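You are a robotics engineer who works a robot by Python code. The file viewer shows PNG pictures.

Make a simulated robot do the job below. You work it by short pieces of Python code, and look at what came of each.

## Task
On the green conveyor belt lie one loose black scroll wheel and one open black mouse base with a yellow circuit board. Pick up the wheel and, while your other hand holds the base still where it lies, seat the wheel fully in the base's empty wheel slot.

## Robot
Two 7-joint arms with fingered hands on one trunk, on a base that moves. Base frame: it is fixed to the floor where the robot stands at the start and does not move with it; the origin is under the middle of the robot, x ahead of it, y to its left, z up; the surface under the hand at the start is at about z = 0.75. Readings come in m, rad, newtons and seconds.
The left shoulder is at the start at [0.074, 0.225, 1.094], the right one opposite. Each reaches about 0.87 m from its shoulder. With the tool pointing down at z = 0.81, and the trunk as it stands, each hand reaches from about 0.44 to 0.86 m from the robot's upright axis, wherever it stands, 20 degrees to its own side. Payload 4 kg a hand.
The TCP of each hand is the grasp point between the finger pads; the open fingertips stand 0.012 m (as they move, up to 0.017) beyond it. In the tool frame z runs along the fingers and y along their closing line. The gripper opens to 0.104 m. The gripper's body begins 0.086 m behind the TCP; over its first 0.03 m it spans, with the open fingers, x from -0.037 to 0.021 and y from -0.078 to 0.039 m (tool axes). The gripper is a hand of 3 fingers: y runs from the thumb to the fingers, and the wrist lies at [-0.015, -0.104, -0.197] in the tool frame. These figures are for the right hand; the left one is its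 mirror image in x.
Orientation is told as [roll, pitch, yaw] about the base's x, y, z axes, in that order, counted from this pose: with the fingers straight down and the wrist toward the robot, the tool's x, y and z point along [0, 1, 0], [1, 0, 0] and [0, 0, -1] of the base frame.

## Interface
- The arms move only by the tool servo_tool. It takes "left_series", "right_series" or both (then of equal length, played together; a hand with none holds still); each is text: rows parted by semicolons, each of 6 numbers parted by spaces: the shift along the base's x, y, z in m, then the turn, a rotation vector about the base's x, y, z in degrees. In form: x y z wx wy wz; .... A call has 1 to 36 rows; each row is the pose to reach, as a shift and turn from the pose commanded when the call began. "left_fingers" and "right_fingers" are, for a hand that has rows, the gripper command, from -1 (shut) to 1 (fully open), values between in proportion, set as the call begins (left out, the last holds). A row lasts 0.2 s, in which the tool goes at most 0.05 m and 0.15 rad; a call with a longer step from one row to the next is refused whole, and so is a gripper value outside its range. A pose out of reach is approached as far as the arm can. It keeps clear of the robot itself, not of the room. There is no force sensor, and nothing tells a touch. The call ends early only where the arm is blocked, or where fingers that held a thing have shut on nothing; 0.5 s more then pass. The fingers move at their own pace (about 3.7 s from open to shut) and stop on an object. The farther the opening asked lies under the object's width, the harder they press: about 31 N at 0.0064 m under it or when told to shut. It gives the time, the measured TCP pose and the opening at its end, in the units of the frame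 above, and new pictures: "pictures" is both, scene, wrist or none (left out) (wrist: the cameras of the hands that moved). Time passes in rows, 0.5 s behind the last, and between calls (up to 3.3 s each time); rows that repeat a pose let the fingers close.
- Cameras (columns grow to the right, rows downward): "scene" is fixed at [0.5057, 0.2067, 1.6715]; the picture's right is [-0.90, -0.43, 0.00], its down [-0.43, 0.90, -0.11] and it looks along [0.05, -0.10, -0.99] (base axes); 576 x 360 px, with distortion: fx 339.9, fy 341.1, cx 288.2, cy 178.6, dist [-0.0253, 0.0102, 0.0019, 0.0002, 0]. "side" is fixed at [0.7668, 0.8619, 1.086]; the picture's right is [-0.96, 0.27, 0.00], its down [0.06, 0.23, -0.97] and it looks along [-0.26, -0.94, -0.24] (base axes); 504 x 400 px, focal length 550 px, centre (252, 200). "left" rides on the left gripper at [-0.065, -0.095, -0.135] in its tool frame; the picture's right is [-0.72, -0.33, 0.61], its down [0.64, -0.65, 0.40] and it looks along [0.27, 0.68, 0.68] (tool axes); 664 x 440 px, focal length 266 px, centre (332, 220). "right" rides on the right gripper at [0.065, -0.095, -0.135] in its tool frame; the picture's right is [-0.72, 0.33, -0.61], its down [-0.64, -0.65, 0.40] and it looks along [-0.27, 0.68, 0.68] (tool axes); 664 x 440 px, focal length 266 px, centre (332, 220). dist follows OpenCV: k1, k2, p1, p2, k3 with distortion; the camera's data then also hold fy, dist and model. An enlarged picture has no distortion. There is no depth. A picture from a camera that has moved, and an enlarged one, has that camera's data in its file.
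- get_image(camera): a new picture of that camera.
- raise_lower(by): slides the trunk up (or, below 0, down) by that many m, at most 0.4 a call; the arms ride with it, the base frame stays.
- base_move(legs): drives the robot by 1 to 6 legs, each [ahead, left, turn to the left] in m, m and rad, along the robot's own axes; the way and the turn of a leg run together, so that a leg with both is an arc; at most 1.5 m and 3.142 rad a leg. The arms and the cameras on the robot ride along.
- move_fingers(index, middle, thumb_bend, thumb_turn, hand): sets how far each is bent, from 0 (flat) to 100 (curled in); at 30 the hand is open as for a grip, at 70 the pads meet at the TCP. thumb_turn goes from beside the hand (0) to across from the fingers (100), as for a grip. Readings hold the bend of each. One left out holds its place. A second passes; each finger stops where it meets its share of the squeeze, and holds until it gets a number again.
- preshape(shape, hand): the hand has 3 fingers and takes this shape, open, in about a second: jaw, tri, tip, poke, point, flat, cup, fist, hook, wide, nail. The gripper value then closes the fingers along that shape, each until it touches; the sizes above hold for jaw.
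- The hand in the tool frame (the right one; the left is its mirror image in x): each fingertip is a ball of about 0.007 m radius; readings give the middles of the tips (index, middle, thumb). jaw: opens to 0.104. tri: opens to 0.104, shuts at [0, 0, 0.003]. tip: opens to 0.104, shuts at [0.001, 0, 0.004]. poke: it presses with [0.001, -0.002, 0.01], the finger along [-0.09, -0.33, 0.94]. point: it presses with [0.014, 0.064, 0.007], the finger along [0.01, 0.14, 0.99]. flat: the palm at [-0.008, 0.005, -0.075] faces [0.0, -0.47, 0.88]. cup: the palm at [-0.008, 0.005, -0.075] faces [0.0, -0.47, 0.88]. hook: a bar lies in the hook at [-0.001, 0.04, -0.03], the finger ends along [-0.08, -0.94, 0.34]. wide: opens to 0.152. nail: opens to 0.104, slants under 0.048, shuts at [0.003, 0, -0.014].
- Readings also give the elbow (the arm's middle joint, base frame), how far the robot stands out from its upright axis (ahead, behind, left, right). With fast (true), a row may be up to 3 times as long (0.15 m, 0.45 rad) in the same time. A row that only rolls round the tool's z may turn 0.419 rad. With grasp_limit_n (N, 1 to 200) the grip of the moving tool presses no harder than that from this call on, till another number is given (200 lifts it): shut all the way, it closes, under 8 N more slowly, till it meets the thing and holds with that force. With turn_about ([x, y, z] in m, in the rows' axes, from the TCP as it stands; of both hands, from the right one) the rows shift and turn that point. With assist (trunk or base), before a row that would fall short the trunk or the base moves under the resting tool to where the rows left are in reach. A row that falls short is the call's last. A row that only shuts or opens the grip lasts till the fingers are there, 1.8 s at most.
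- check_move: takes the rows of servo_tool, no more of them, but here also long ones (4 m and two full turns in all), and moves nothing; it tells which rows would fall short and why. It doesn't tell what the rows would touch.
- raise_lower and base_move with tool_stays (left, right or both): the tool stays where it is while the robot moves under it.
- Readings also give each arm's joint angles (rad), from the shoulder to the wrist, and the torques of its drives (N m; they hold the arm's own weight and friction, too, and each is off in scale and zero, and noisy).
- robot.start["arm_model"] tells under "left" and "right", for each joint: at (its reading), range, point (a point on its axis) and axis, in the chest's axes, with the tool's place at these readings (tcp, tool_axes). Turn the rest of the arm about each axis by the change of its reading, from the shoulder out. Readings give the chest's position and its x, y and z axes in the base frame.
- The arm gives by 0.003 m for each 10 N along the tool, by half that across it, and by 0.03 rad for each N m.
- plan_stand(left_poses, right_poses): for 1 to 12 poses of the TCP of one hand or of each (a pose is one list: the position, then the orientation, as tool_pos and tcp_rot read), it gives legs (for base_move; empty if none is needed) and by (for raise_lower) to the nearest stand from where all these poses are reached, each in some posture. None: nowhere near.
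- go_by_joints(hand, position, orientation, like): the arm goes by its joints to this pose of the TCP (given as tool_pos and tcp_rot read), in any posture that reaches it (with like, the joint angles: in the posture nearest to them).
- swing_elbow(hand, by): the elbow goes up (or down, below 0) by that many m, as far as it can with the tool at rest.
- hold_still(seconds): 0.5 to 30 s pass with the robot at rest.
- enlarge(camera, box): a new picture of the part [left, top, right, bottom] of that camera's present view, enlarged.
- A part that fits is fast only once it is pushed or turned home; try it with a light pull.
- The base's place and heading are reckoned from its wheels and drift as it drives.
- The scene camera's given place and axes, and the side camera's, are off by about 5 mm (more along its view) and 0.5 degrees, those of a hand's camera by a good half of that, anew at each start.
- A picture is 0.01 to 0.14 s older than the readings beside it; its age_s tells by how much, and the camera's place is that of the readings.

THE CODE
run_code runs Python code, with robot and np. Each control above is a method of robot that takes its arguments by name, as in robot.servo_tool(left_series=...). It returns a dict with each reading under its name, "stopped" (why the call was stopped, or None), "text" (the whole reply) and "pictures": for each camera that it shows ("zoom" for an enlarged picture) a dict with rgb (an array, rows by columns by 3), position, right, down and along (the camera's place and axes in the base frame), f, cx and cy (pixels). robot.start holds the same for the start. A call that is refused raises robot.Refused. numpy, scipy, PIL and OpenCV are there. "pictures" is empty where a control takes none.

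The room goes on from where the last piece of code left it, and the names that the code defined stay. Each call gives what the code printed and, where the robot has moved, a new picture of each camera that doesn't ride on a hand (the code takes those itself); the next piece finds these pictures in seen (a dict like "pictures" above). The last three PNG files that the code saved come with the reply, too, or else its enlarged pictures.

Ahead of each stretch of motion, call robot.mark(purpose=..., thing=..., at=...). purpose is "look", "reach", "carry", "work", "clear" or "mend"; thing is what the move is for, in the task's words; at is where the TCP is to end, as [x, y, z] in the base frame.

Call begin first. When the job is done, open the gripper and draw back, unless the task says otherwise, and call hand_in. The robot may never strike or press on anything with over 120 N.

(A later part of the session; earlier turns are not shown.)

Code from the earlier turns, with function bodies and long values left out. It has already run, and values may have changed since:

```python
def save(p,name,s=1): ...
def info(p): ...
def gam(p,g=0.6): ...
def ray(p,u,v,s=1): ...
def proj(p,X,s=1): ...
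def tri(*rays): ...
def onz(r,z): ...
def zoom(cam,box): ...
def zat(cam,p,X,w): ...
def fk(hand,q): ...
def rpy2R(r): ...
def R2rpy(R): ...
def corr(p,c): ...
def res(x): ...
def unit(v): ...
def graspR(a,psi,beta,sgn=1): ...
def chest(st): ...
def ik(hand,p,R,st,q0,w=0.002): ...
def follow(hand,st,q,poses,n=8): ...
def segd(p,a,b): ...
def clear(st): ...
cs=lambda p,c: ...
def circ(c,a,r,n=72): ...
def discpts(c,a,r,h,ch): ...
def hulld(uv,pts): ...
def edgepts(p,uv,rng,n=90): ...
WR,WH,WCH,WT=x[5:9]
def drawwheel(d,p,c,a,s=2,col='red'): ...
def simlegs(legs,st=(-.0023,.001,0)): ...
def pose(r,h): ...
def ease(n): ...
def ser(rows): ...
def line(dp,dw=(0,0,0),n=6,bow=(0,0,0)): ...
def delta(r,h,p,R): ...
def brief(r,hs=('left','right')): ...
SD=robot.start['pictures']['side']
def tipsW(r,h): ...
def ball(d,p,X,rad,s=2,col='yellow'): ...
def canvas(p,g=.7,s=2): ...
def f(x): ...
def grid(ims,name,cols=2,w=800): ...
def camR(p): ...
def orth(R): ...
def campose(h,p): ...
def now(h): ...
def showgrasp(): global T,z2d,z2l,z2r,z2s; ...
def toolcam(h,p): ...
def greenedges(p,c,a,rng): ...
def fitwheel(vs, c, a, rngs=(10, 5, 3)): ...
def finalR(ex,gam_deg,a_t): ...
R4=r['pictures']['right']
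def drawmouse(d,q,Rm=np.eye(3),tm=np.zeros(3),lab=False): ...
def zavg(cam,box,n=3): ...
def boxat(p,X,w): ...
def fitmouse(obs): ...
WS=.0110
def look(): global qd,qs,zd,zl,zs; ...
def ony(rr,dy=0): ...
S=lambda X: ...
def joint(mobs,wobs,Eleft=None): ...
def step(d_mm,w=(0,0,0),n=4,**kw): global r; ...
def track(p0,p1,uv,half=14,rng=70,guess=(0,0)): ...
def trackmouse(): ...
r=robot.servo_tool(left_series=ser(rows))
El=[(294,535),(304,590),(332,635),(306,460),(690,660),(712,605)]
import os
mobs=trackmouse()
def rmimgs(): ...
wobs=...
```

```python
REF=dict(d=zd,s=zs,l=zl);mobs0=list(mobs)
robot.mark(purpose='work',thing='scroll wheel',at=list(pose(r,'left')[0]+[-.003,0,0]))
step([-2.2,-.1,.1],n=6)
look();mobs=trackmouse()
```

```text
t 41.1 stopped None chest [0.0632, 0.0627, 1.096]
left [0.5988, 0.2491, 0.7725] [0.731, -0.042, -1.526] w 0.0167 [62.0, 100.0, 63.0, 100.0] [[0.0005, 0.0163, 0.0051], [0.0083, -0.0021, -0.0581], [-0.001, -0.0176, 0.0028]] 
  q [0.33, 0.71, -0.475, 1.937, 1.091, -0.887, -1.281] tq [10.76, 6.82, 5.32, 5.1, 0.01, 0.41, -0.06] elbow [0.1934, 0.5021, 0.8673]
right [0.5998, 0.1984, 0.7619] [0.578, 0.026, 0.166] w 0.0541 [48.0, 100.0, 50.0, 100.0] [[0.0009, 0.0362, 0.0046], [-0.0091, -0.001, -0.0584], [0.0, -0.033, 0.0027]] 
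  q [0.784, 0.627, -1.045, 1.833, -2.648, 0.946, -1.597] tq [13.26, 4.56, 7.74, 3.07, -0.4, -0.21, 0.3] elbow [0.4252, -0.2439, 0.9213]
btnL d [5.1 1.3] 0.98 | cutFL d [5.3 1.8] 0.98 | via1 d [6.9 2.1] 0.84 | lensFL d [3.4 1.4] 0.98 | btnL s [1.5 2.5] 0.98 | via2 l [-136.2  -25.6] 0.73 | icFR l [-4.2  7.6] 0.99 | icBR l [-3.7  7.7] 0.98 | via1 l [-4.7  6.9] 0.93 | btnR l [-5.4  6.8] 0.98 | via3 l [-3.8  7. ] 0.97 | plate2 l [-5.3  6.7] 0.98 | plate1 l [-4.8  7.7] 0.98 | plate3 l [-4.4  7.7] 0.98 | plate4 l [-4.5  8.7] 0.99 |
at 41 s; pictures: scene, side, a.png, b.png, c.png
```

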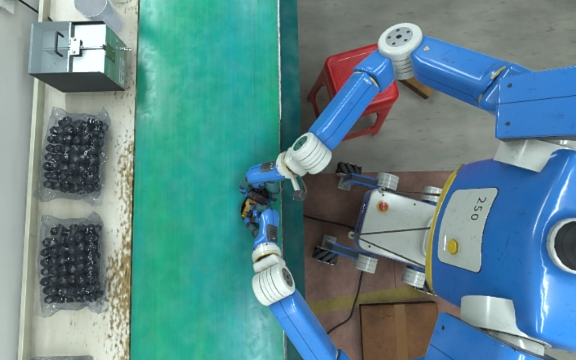

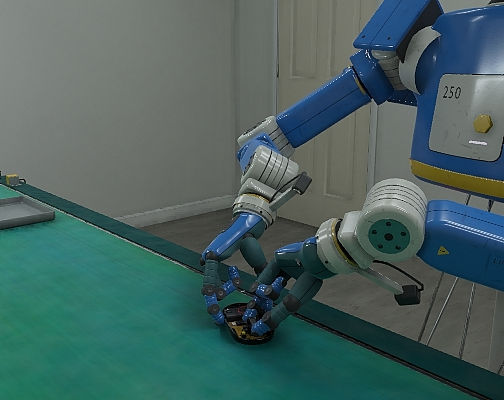

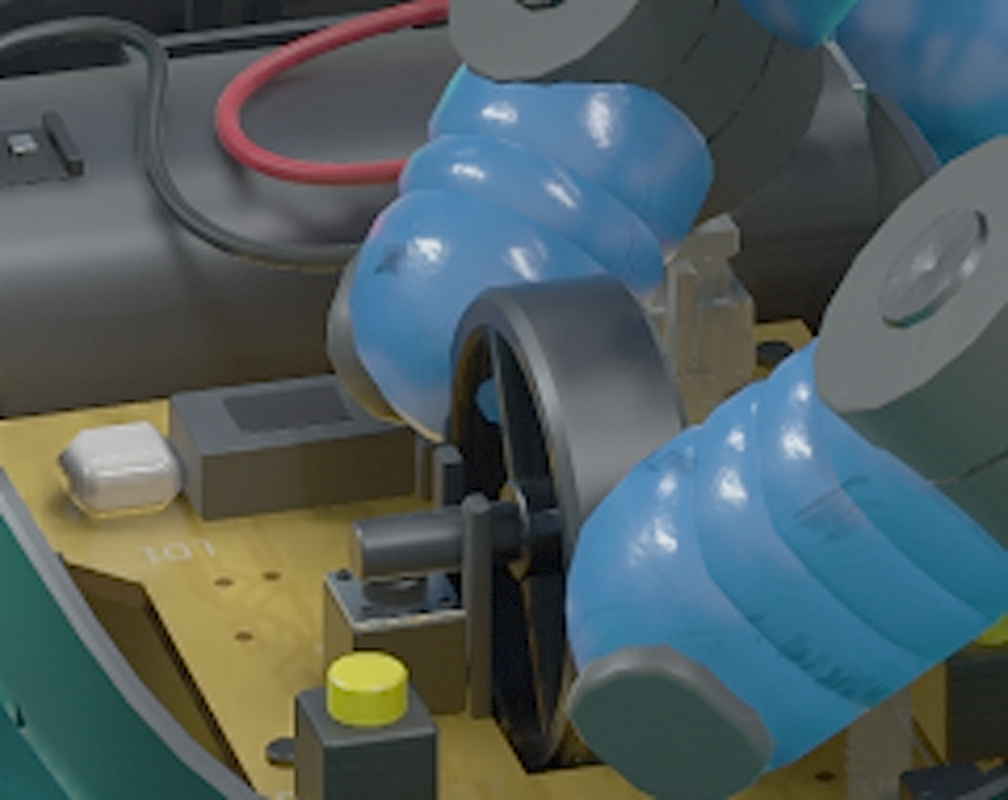

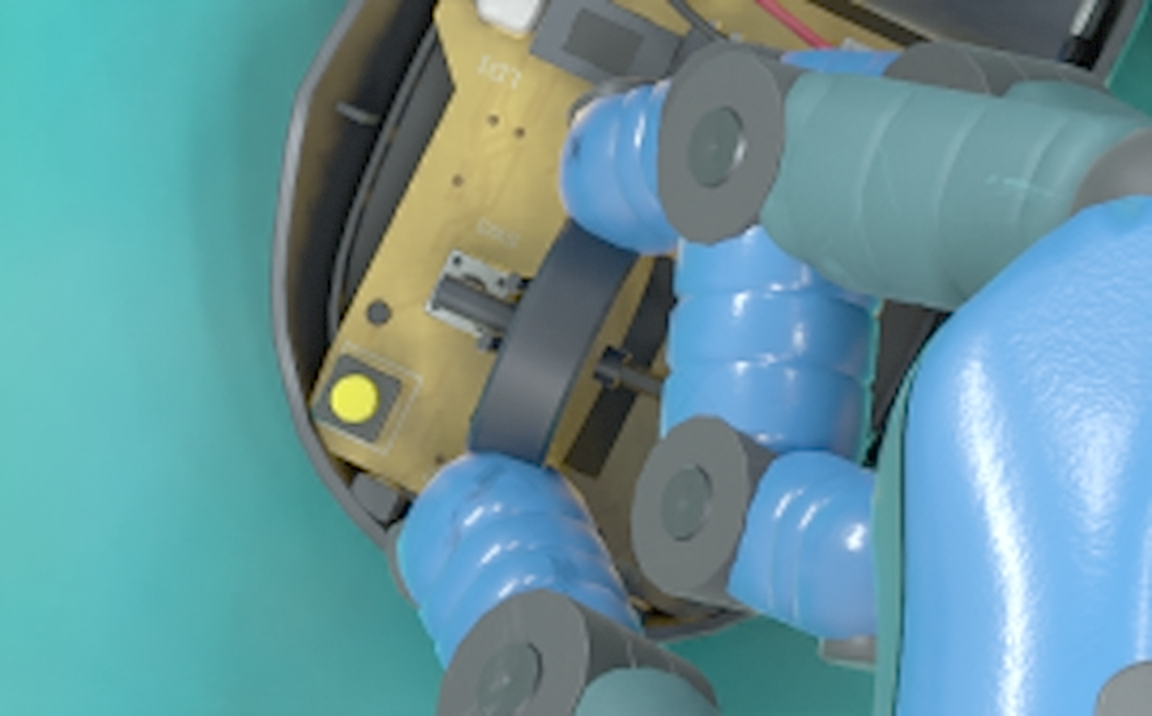

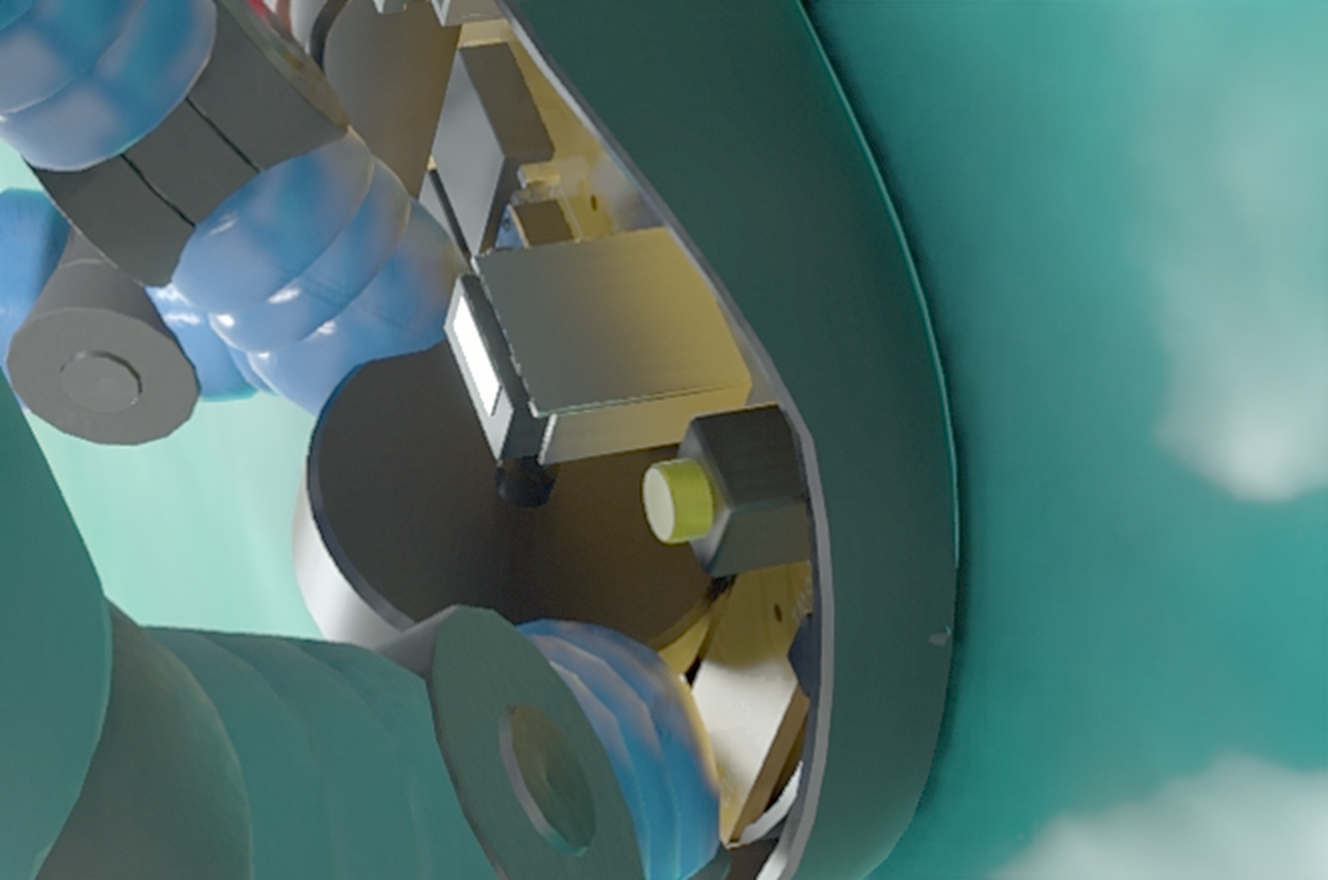

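```python
wobs=[(-WS,'d',(356,552)),(None,'d',(455,537)),(-WS,'s',(440,291)),(None,'s',(508,319)),(None,'s',(660,387)),(WH,'l',(525,481))]
El=[(293,540),(302,595),(325,635),(305,465)]
Rm,tm,cw,aw,Q,toS=joint(mobs,wobs,El);rmimgs()
def force(r,tq0,h='left'):
    q=np.array(r[h+'_joint angles']);cr=np.array(r['chest axes']).T;p0=fk(h,q)[0]
    J=np.array([cr@(fk(h,q+1e-5*np.eye(7)[i])[0]-p0)/1e-5 for i in range(7)]);W=1/np.array([.4,.3,.3,.3,.04,.04,.04])
    dt=np.array(r[h+'_joint torques'])-tq0
    return np.linalg.lstsq(J*W[:,None],dt*W,rcond=None)[0]
TQ0=np.array([11.7,4.96,5.48,5.68,.01,.91,-.13]);print('force by hand',force(r,TQ0))
pp,RR=pose(r,'left')
for k in(0,2):print(toS(cw+RR@(np.array(r['left_fingertips'][k])-[-.0018,-.001,.0075])))
zr=zat('right',R4,[.595,.235,.77],130);canvas(zr,.6)[0].save('a.png')
zl2=zoom('left',[290,190,400,263]);canvas(zl2,.6)[0].save('b.png')
zd2=zoom('side',boxat(SD,[.595,.25,.765],60));canvas(zd2,.6)[0].save('c.png')
```

```text
mouse [-0.3511  0.582   0.0079] [-0.2171  0.182   1.3333] cam [-3.4719 -0.3902  1.7042] [-0.3066 -0.2136 -0.0429] res 0.6402247651942886
centre [12.673   0.2192 -0.2082] tip [-0.666  -0.172  -0.3214] stub [23.6678  0.5416 -0.1149] axis [-0.9995 -0.0293 -0.0085]
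force by hand [-3.397   2.5721  0.661 ]
[ 13.3706 -16.9269   3.7748]
[ 9.535  16.8618  3.1778]
at 41 s; pictures: a.png, b.png, c.png
```

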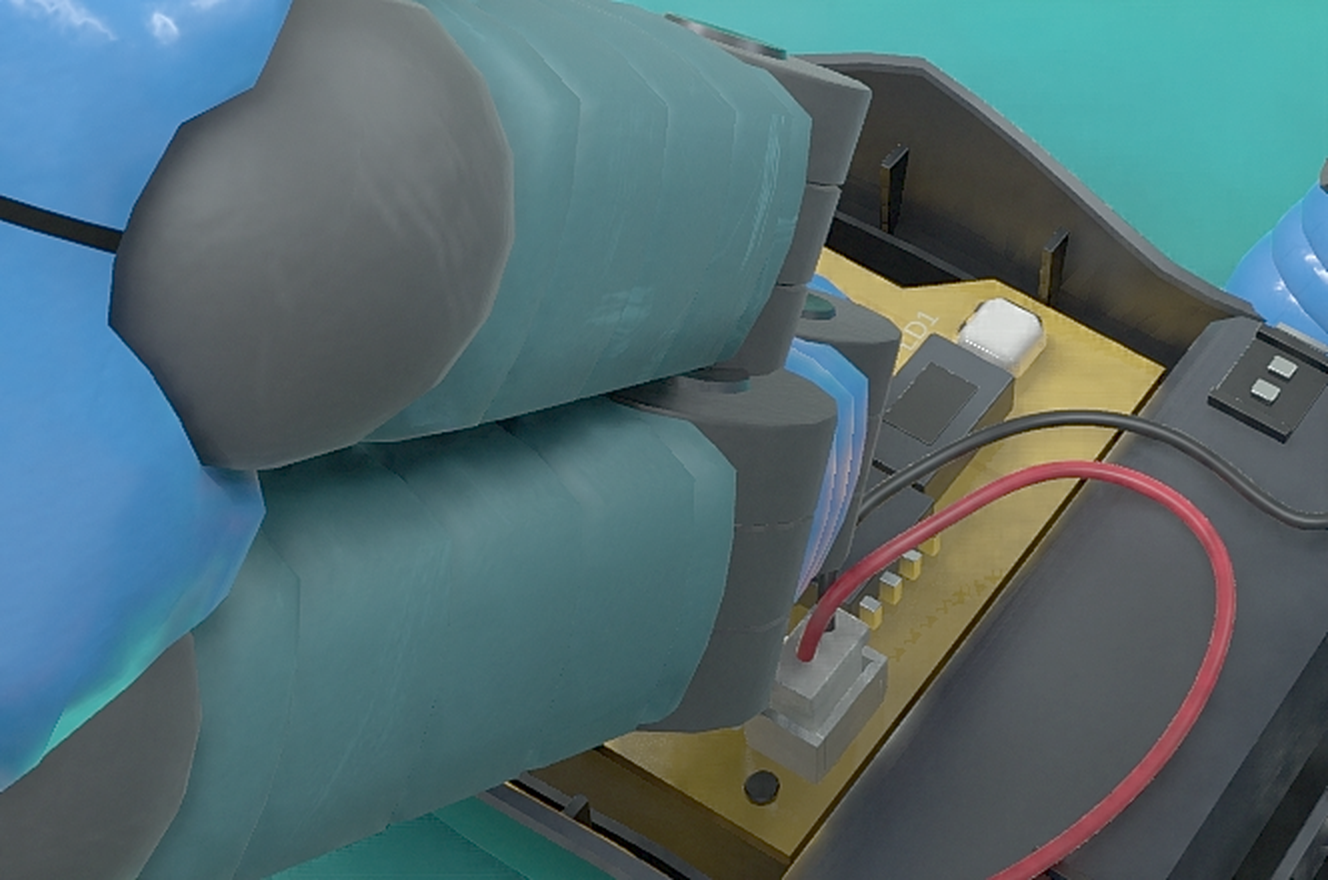

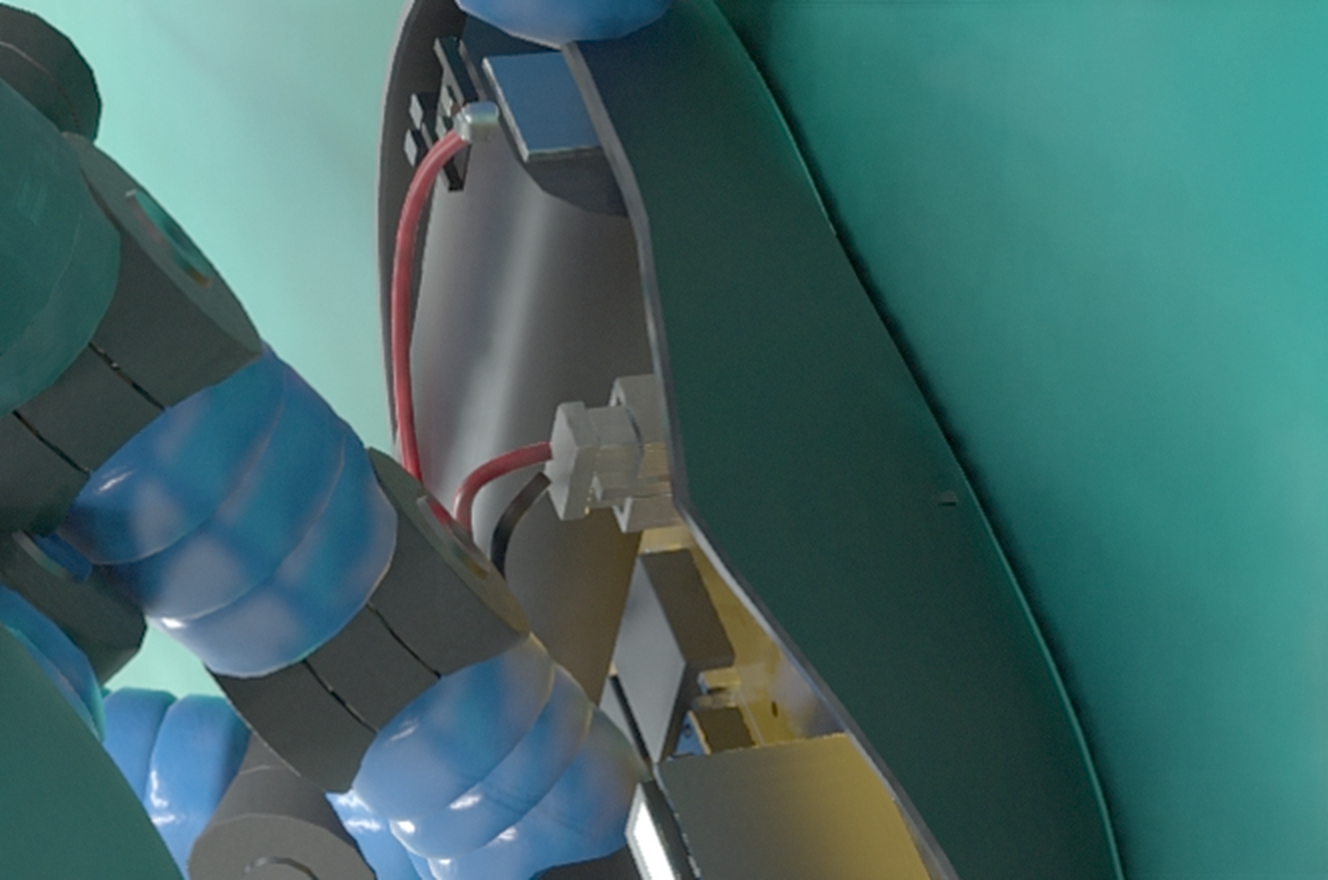

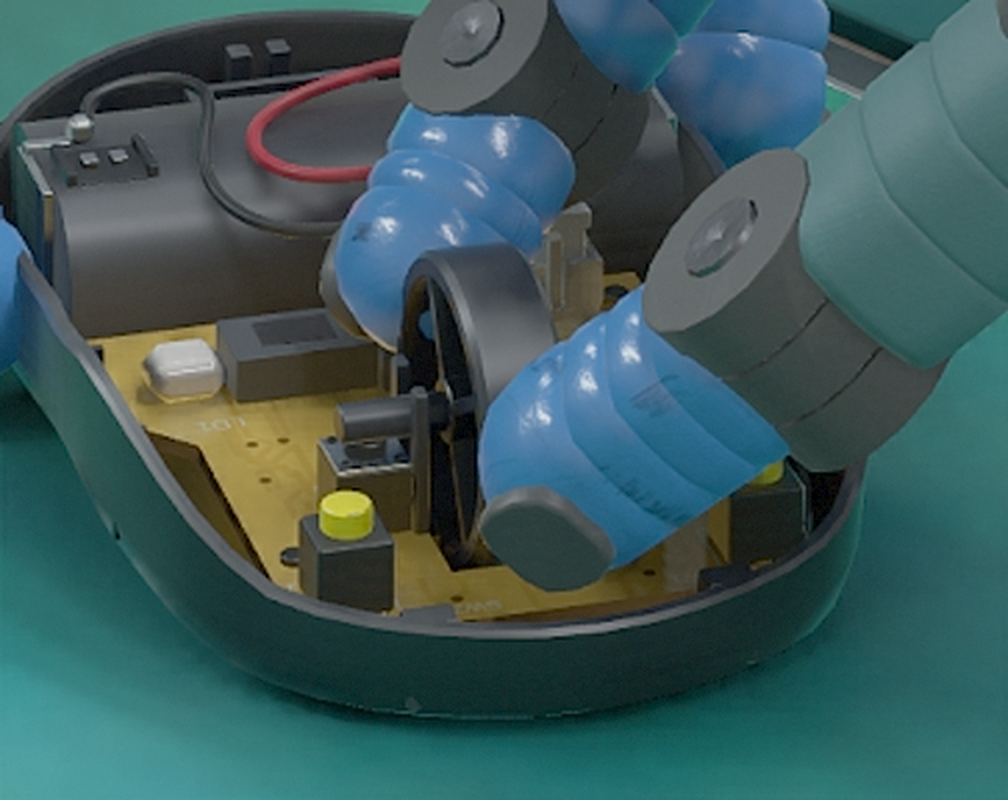

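```python
REF=dict(d=zd,s=zs,l=zl);mobs0=list(mobs)
step([-1.8,-.2,.25],n=5);print('force',force(r,TQ0))
look();mobs=trackmouse()
```

```text
t 42.4 stopped None chest [0.0632, 0.0627, 1.096]
left [0.5958, 0.2489, 0.7714] [0.731, -0.042, -1.526] w 0.0165 [62.0, 100.0, 63.0, 100.0] [[0.0005, 0.0163, 0.0051], [0.0083, -0.0021, -0.0581], [-0.0002, -0.016, 0.0034]] 
  q [0.323, 0.714, -0.473, 1.948, 1.089, -0.885, -1.278] tq [9.9, 7.17, 5.31, 4.97, 0.01, 0.25, -0.08] elbow [0.187, 0.5047, 0.8657]
right [0.5996, 0.1983, 0.7618] [0.578, 0.026, 0.168] w 0.0541 [48.0, 100.0, 50.0, 100.0] [[0.0009, 0.0362, 0.0046], [-0.0091, -0.001, -0.0584], [0.0, -0.033, 0.0027]] 
  q [0.782, 0.627, -1.045, 1.834, -2.648, 0.944, -1.597] tq [14.24, 4.95, 7.36, 2.9, -0.54, 0.05, 0.25] elbow [0.4291, -0.2458, 0.9222]
force [-4.1911  3.16    0.5173]
btnL d [11.7 -0.2] 0.99 | cutFL d [11.1 -0.2] 0.98 | lensFL d [8.3 0.6] 0.99 | btnL s [5.1 4.5] 0.98 | icFR l [-12.8  27.7] 0.98 | icBR l [-11.8  28.6] 0.98 | via1 l [-17.7  23.8] 0.88 | btnR l [-16.5  26.3] 0.97 | via3 l [-13.8  27.2] 0.97 | plate2 l [-14.4  26.7] 0.98 | plate1 l [-13.9  24.6] 0.92 | plate3 l [-14.2  28.4] 0.99 | plate4 l [-14.   27.6] 0.98 |
at 42 s; pictures: scene, side, a.png, b.png, c.png
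```

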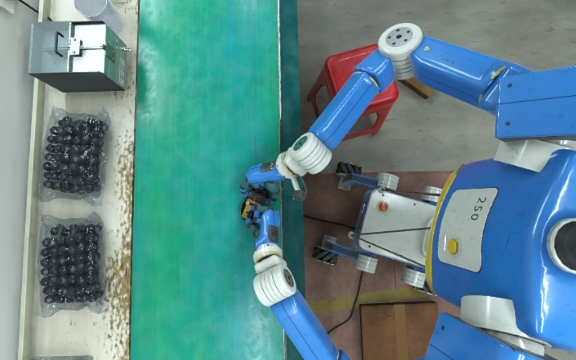

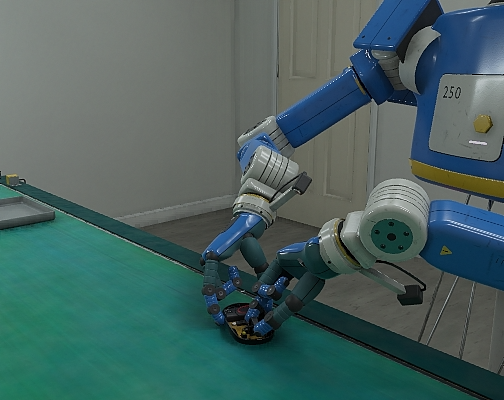

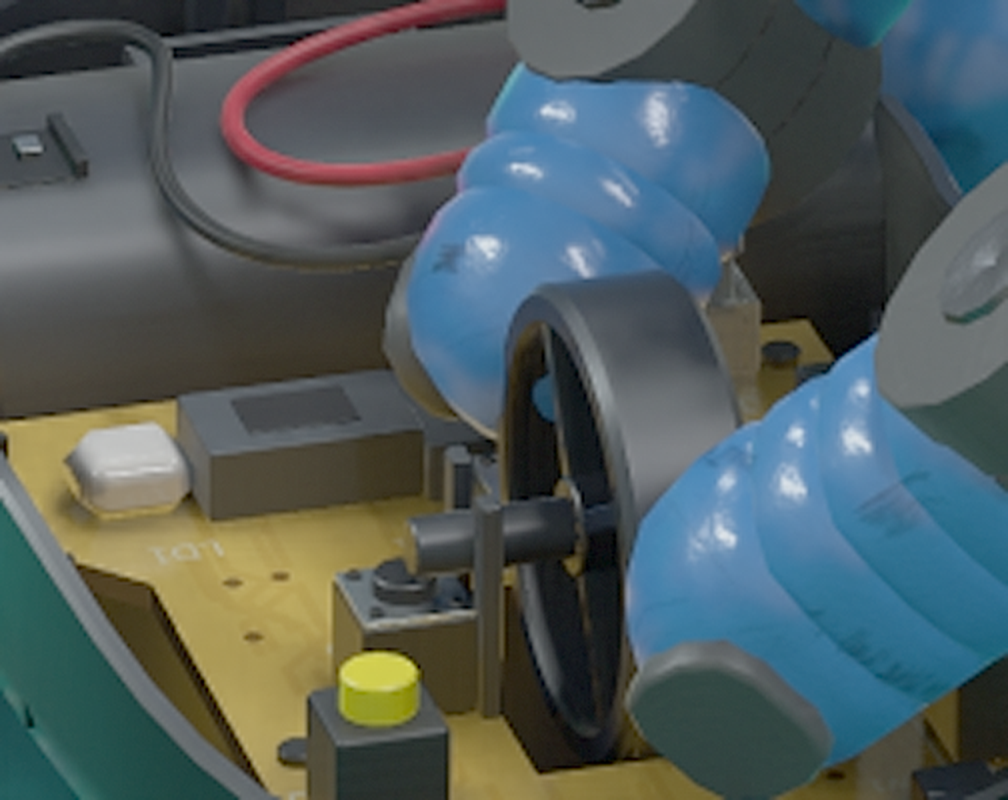

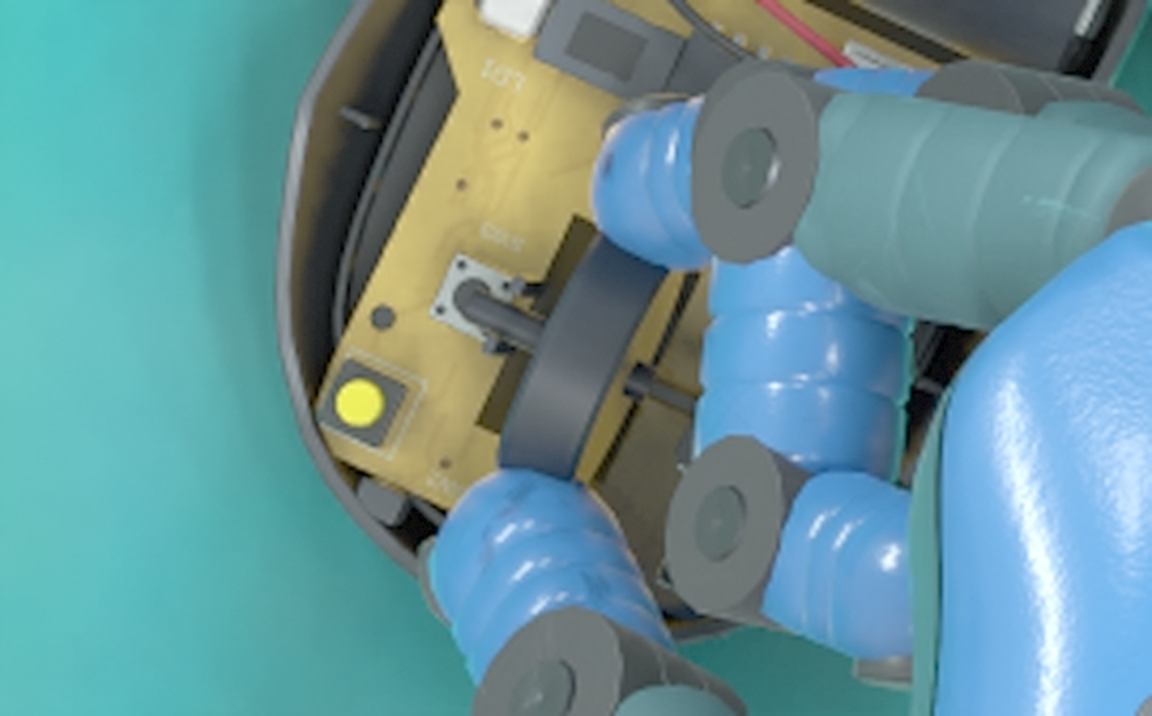

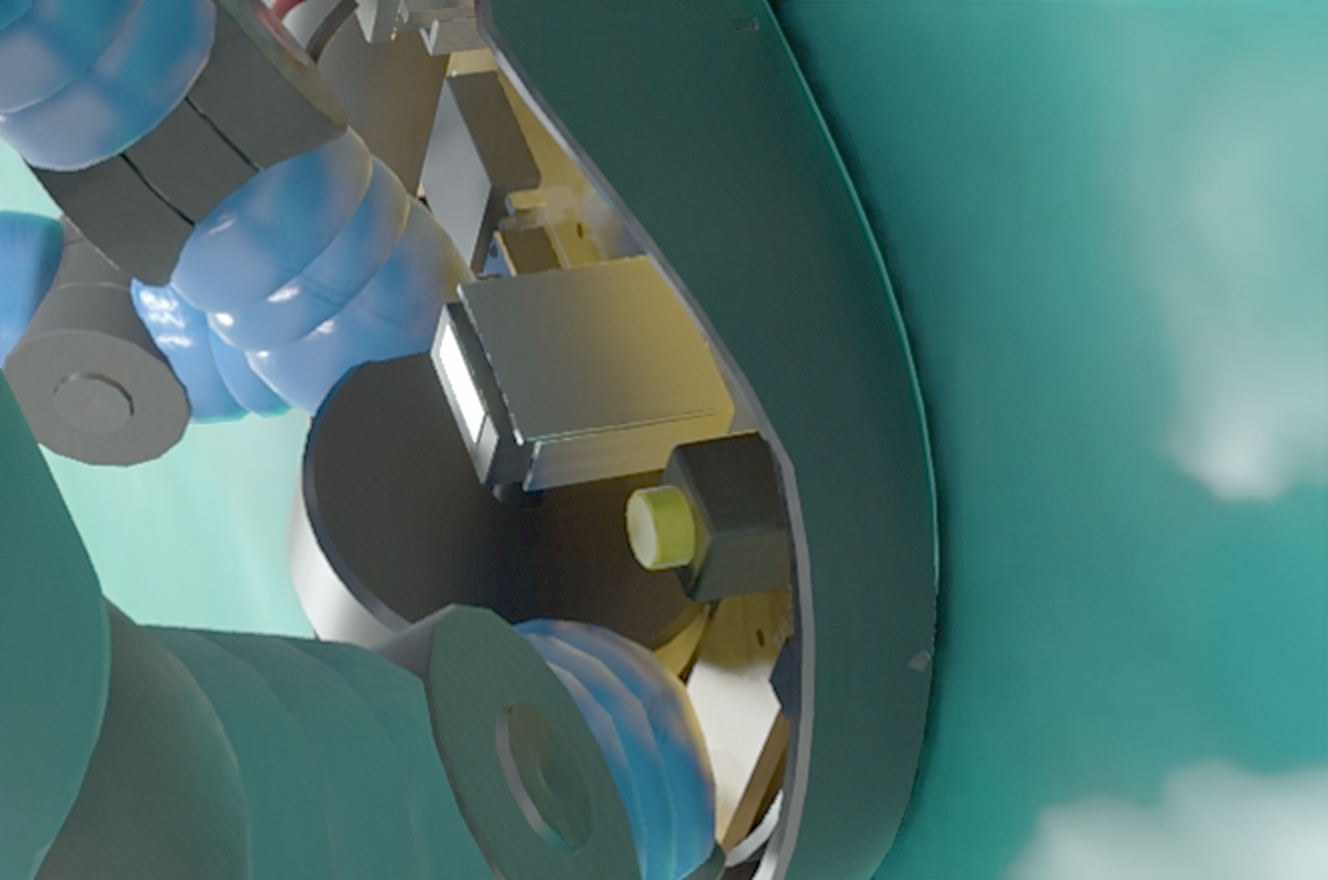

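```python
mobs+=[('via2','s',(445,463)),('cutBL','s',(576,213))]
wobs=[(-WS,'d',(410,547)),(None,'d',(550,529)),(-WS,'s',(473,305)),(None,'s',(538,334)),(None,'s',(695,405))]
El=[(290,540),(299,595),(316,632),(302,465)]
Rm,tm,cw,aw,Q,toS=joint(mobs,wobs,El);rmimgs()
```

```text
mouse [-0.9197  0.5288 -0.0918] [-0.1906  0.0805  1.6619] cam [-4.1053  0.6253  1.7851] [-0.3005 -0.3567 -0.0196] res 0.831980982179255
centre [10.4959  0.3313 -0.2915] tip [-2.848   0.1562 -0.3463] stub [21.4949  0.4757 -0.2463] axis [-0.9999 -0.0131 -0.0041]
at 42 s; pictures: none, as the robot has not moved
```

```python
REF=dict(d=zd,s=zs,l=zl);mobs0=list(mobs);wobs0=list(wobs)
def trackwheel():
    cur=dict(d=zd,s=zs);sh={}
    for off,cn,uv in wobs0:
        if off is not None and cn in cur:
            c=(uv[0]+190,uv[1]-130) if cn=='d' else (uv[0]+115,uv[1]+55)
            uv1,sc=track(REF[cn],cur[cn],c,half=34,rng=40);sh[cn]=np.array(uv1)-c;print(cn,sh[cn],sc)
    return [(off,cn,tuple(np.array(uv)+sh[cn])) for off,cn,uv in wobs0 if cn in sh]
step([-1.4,-.1,.1],n=4);print('force',force(r,TQ0))
look();mobs=trackmouse();wobs=trackwheel()
Rm,tm,cw,aw,Q,toS=joint(mobs,wobs,None)
```

```text
t 43.3 stopped None chest [0.0632, 0.0629, 1.0961]
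left [0.5949, 0.2486, 0.7715] [0.731, -0.041, -1.526] w 0.0165 [62.0, 100.0, 63.0, 100.0] [[0.0005, 0.0163, 0.0051], [0.0083, -0.0021, -0.0581], [-0.0002, -0.016, 0.0034]] 
  q [0.321, 0.714, -0.475, 1.95, 1.084, -0.885, -1.274] tq [9.76, 5.32, 4.4, 5.45, 0.2, 0.1, 0.01] elbow [0.1914, 0.5024, 0.8642]
right [0.5995, 0.1983, 0.7618] [0.578, 0.026, 0.168] w 0.0537 [48.0, 100.0, 50.0, 100.0] [[0.0009, 0.0362, 0.0046], [-0.0091, -0.001, -0.0584], [0.0, -0.033, 0.0027]] 
  q [0.782, 0.627, -1.047, 1.834, -2.646, 0.944, -1.597] tq [13.83, 5.83, 7.25, 2.21, -0.72, 0.06, 0.23] elbow [0.4291, -0.2458, 0.9222]
force [-3.5852  0.9001 -1.4846]
btnL d [ 7.8 -2. ] 0.98 | cutFL d [ 7.2 -1.8] 0.99 | lensFL d [ 4.8 -1. ] 0.98 | btnL s [4.4 1.4] 0.99 | icFR l [-2.9  5.4] 0.98 | icBR l [-2.4  6.1] 0.99 | via1 l [-2.3  5. ] 0.95 | btnR l [-2.8  5.3] 0.98 | via3 l [-2.5  6.4] 0.95 | plate2 l [-2.4  6.2] 0.99 | plate1 l [-2.4  5.7] 0.99 | plate3 l [-2.3  7.5] 0.98 | plate4 l [-2.4  6.5] 1.0 | via2 s [4.3 1. ] 0.97 | cutBL s [ 5.2 -0. ] 0.97 | 
d [ 7.7652 -0.8879] 0.97909325
s [4.7598 0.5207] 0.98737043
mouse [-1.2642  0.4044 -0.0581] [-0.1796  0.1979  1.823 ] cam [-4.9132  0.9141  2.4835] [-0.2747 -0.3879  0.0593] res 0.8288079503526127
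centre [10.3964  0.3236 -0.4731] tip [-2.9466  0.1889 -0.6686] stub [21.3947  0.4346 -0.312 ] axis [-0.9998 -0.0101 -0.0147]
at 43 s; pictures: scene, side, a.png, b.png, c.png
```

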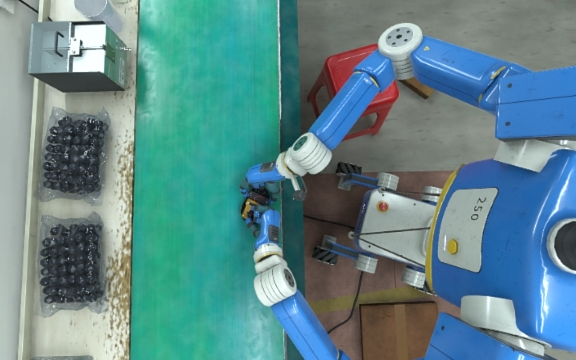

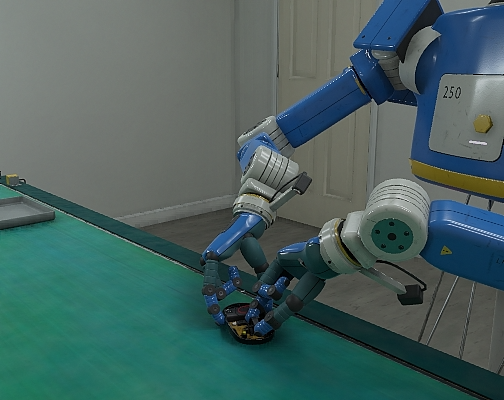

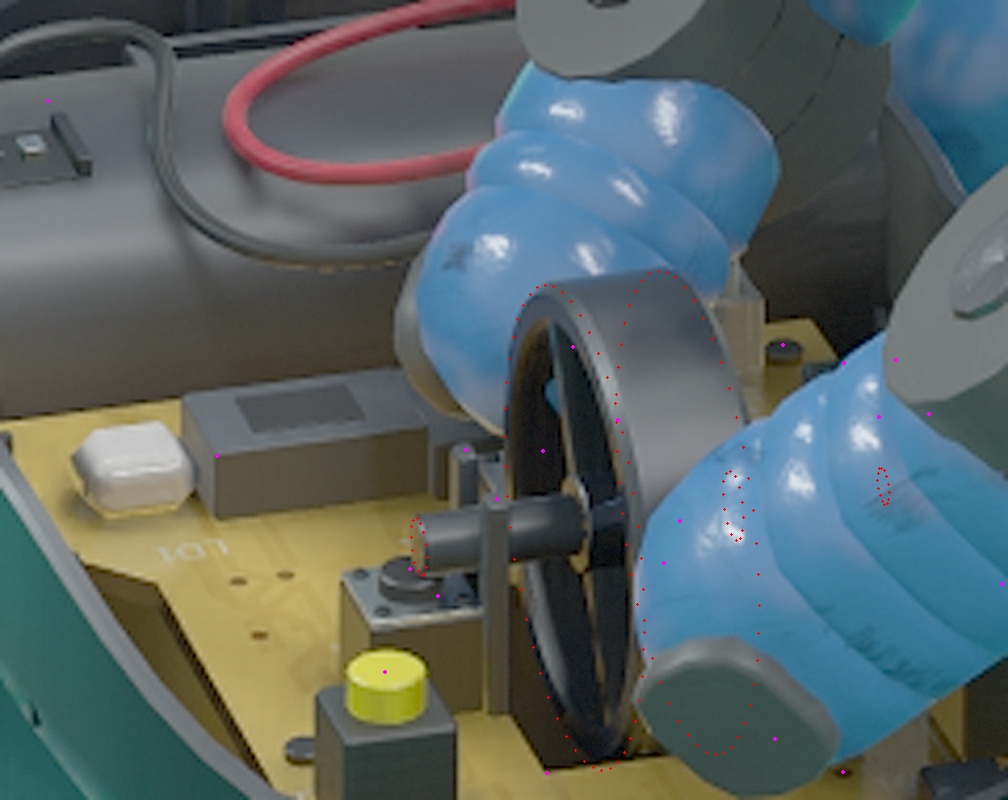

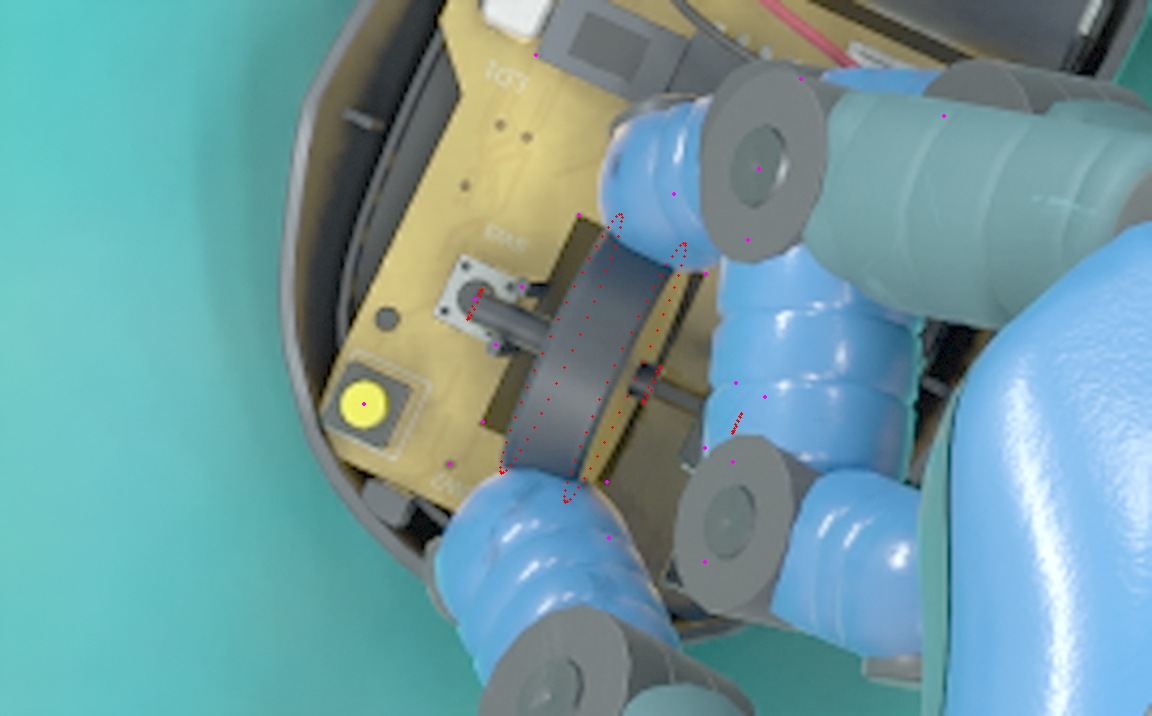

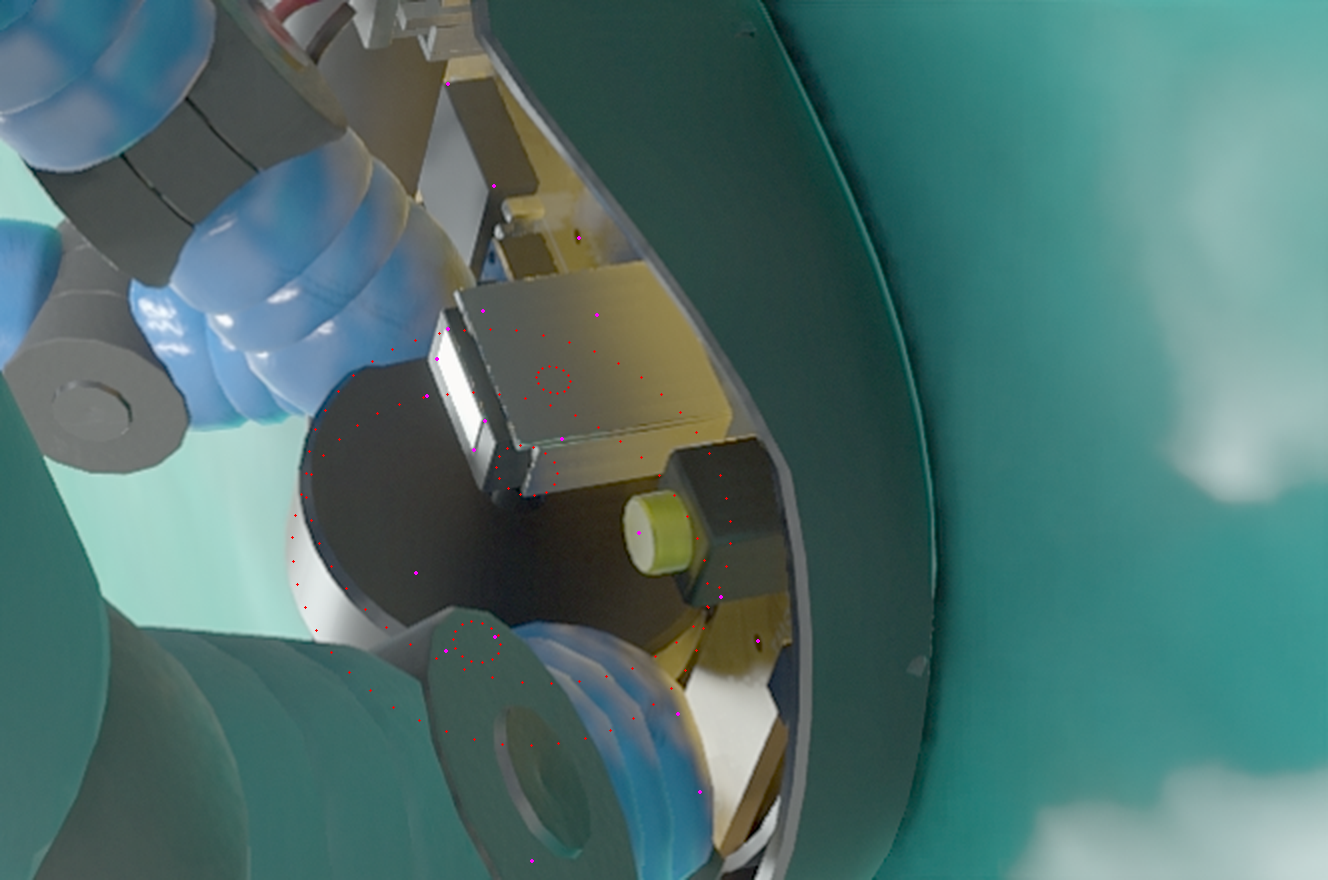

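```python
step([-1.3,0,.1],n=3);print('force',force(r,TQ0))
look();mobs=trackmouse();wobs=trackwheel()
Rm,tm,cw,aw,Q,toS=joint(mobs,wobs,None);os.remove('b.png');os.remove('c.png')
```

```text
t 44.0 stopped None chest [0.0632, 0.0629, 1.0961]
left [0.595, 0.2491, 0.7719] [0.73, -0.042, -1.527] w 0.0165 [62.0, 100.0, 63.0, 100.0] [[0.0005, 0.0163, 0.0051], [0.0083, -0.0021, -0.0581], [-0.0002, -0.016, 0.0034]] 
  q [0.318, 0.716, -0.473, 1.953, 1.084, -0.885, -1.274] tq [9.11, 6.48, 4.39, 5.42, 0.2, 0.03, 0.02] elbow [0.1923, 0.5054, 0.8676]
right [0.5985, 0.1998, 0.7625] [0.578, 0.026, 0.168] w 0.0537 [48.0, 100.0, 50.0, 100.0] [[0.0009, 0.0362, 0.0046], [-0.0091, -0.001, -0.0584], [-0.0004, -0.034, 0.0032]] 
  q [0.782, 0.627, -1.047, 1.834, -2.646, 0.944, -1.597] tq [14.65, 5.8, 7.55, 2.49, -0.64, 0.06, 0.28] elbow [0.4291, -0.2458, 0.9222]
force [-4.8449  2.0102 -0.6231]
btnL d [24. -4.] 0.99 | cutFL d [22.3 -4.2] 1.0 | lensFL d [15.9 -2.1] 0.99 | btnL s [12.5  6.7] 0.99 | icFR l [-5.5  9.4] 0.99 | icBR l [-4.8 10.6] 0.97 | via1 l [-5.6  5.6] 0.95 | btnR l [-6.1  5.1] 0.99 | via3 l [-5.4  9.4] 0.95 | plate2 l [-5.9  6.2] 1.0 | plate1 l [-5.8  6.2] 1.0 | plate3 l [-5.7  6.4] 0.99 | plate4 l [-5.9  6.8] 0.99 | via2 s [13.   5.7] 0.97 | cutBL s [12.6  3.3] 0.93 | 
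d [20.4022 -9.7333] 0.97196174
s [12.6124  4.3009] 0.98584336
mouse [-1.9899  0.3601 -0.0469] [-0.1581  0.1367  2.2595] cam [-5.1299  0.2178  1.2281] [-0.3605 -0.2319  0.02  ] res 0.9713095705222469
centre [10.4615  0.3447 -0.0997] tip [-2.8824  0.313  -0.2766] stub [21.4605  0.3708  0.0462] axis [-0.9999 -0.0024 -0.0133]
at 44 s; pictures: scene, side, a.png
```

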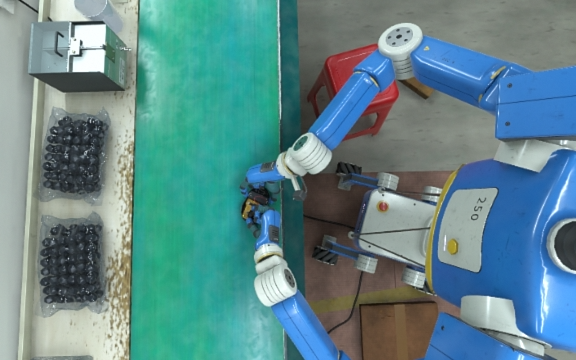

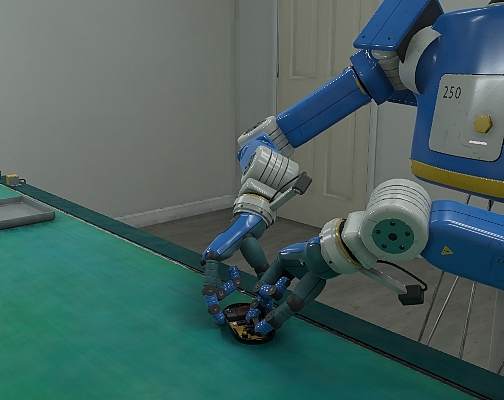

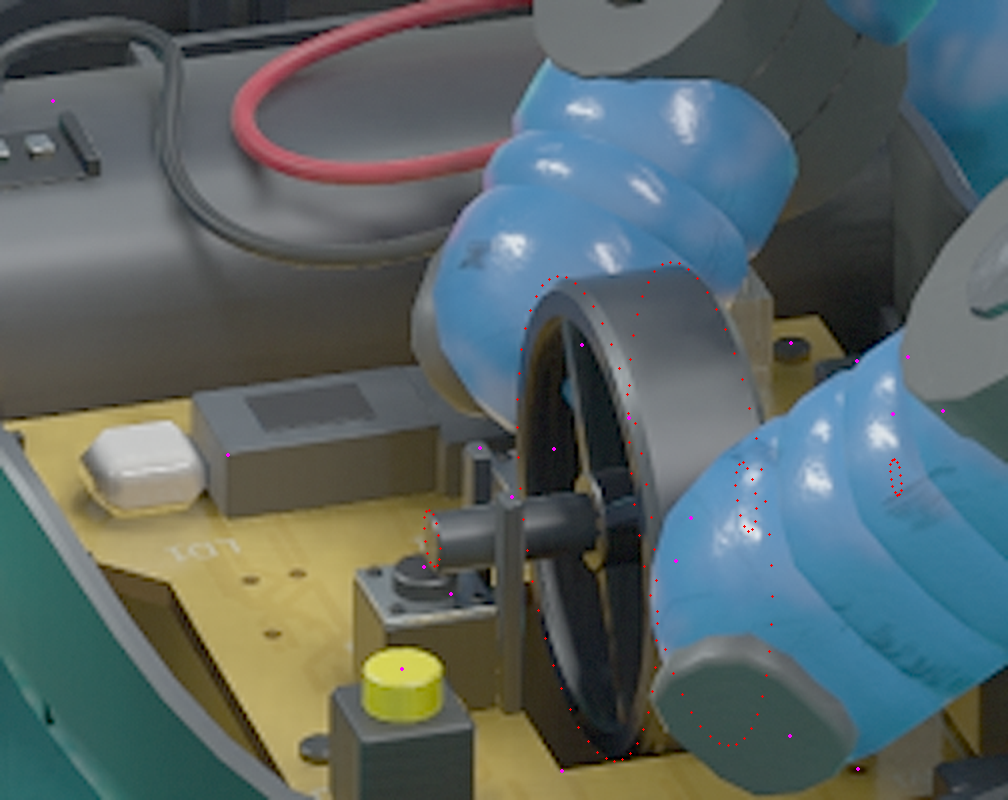

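```python
robot.mark(purpose='work',thing='scroll wheel',at=list(pose(r,'left')[0]+[.002,0,0]))
step([4.3,0,0],n=6);print('force',force(r,TQ0))
look();mobs=trackmouse();wobs=trackwheel()
Rm,tm,cw,aw,Q,toS=joint(mobs,wobs,None);os.remove('c.png')
```

```text
t 45.3 stopped None chest [0.0627, 0.0621, 1.0948]
left [0.5957, 0.248, 0.7731] [0.729, -0.044, -1.527] w 0.0165 [62.0, 100.0, 63.0, 100.0] [[0.0005, 0.0163, 0.0051], [0.0083, -0.0021, -0.0581], [-0.0013, -0.0163, 0.0025]] 
  q [0.326, 0.712, -0.475, 1.946, 1.087, -0.888, -1.274] tq [12.14, 5.54, 5.68, 5.21, 0.01, 0.78, -0.11] elbow [0.1903, 0.5008, 0.8652]
right [0.5984, 0.1999, 0.7628] [0.577, 0.025, 0.172] w 0.0541 [48.0, 100.0, 50.0, 100.0] [[0.0003, 0.0357, 0.0037], [-0.0091, -0.001, -0.0584], [-0.0004, -0.034, 0.0032]] 
  q [0.782, 0.628, -1.047, 1.834, -2.646, 0.942, -1.599] tq [13.76, 5.89, 7.48, 1.52, -0.58, 0.4, 0.29] elbow [0.4291, -0.2458, 0.9222]
force [-1.0837  0.9519  0.5115]
btnL d [ 2.4 -2.9] 0.98 | cutFL d [ 3.1 -3. ] 0.99 | lensFL d [ 5.7 -3.9] 0.99 | btnL s [ 4.3 -2.7] 0.99 | icFR l [11.7 -5.2] 0.98 | icBR l [11.1 -5.5] 0.97 | via1 l [14.8 -2.5] 0.92 | btnR l [14.5 -2. ] 0.99 | via3 l [12.5 -4.5] 0.97 | plate2 l [13.8 -1.8] 1.0 | plate1 l [13.8 -2.3] 1.0 | plate3 l [13.3 -1.6] 0.98 | plate4 l [12.4 -5.1] 0.98 | via2 s [ 3.3 -3.5] 0.94 | cutBL s [3.3 0.3] 0.96 | 
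d [ 2.1733 -9.614 ] 0.9891339
s [ 3.9588 -2.7423] 0.9838392
mouse [-1.1612  0.3206 -0.0573] [-0.2473  0.1602  1.3318] cam [-3.4116  0.7227  2.1006] [-0.296  -0.4029 -0.0464] res 0.9029539089219545
centre [10.5065  0.1724 -0.0795] tip [-2.8352 -0.0755 -0.2624] stub [21.5035  0.3767  0.0712] axis [-0.9997 -0.0186 -0.0137]
at 45 s; pictures: scene, side, a.png, b.png
```

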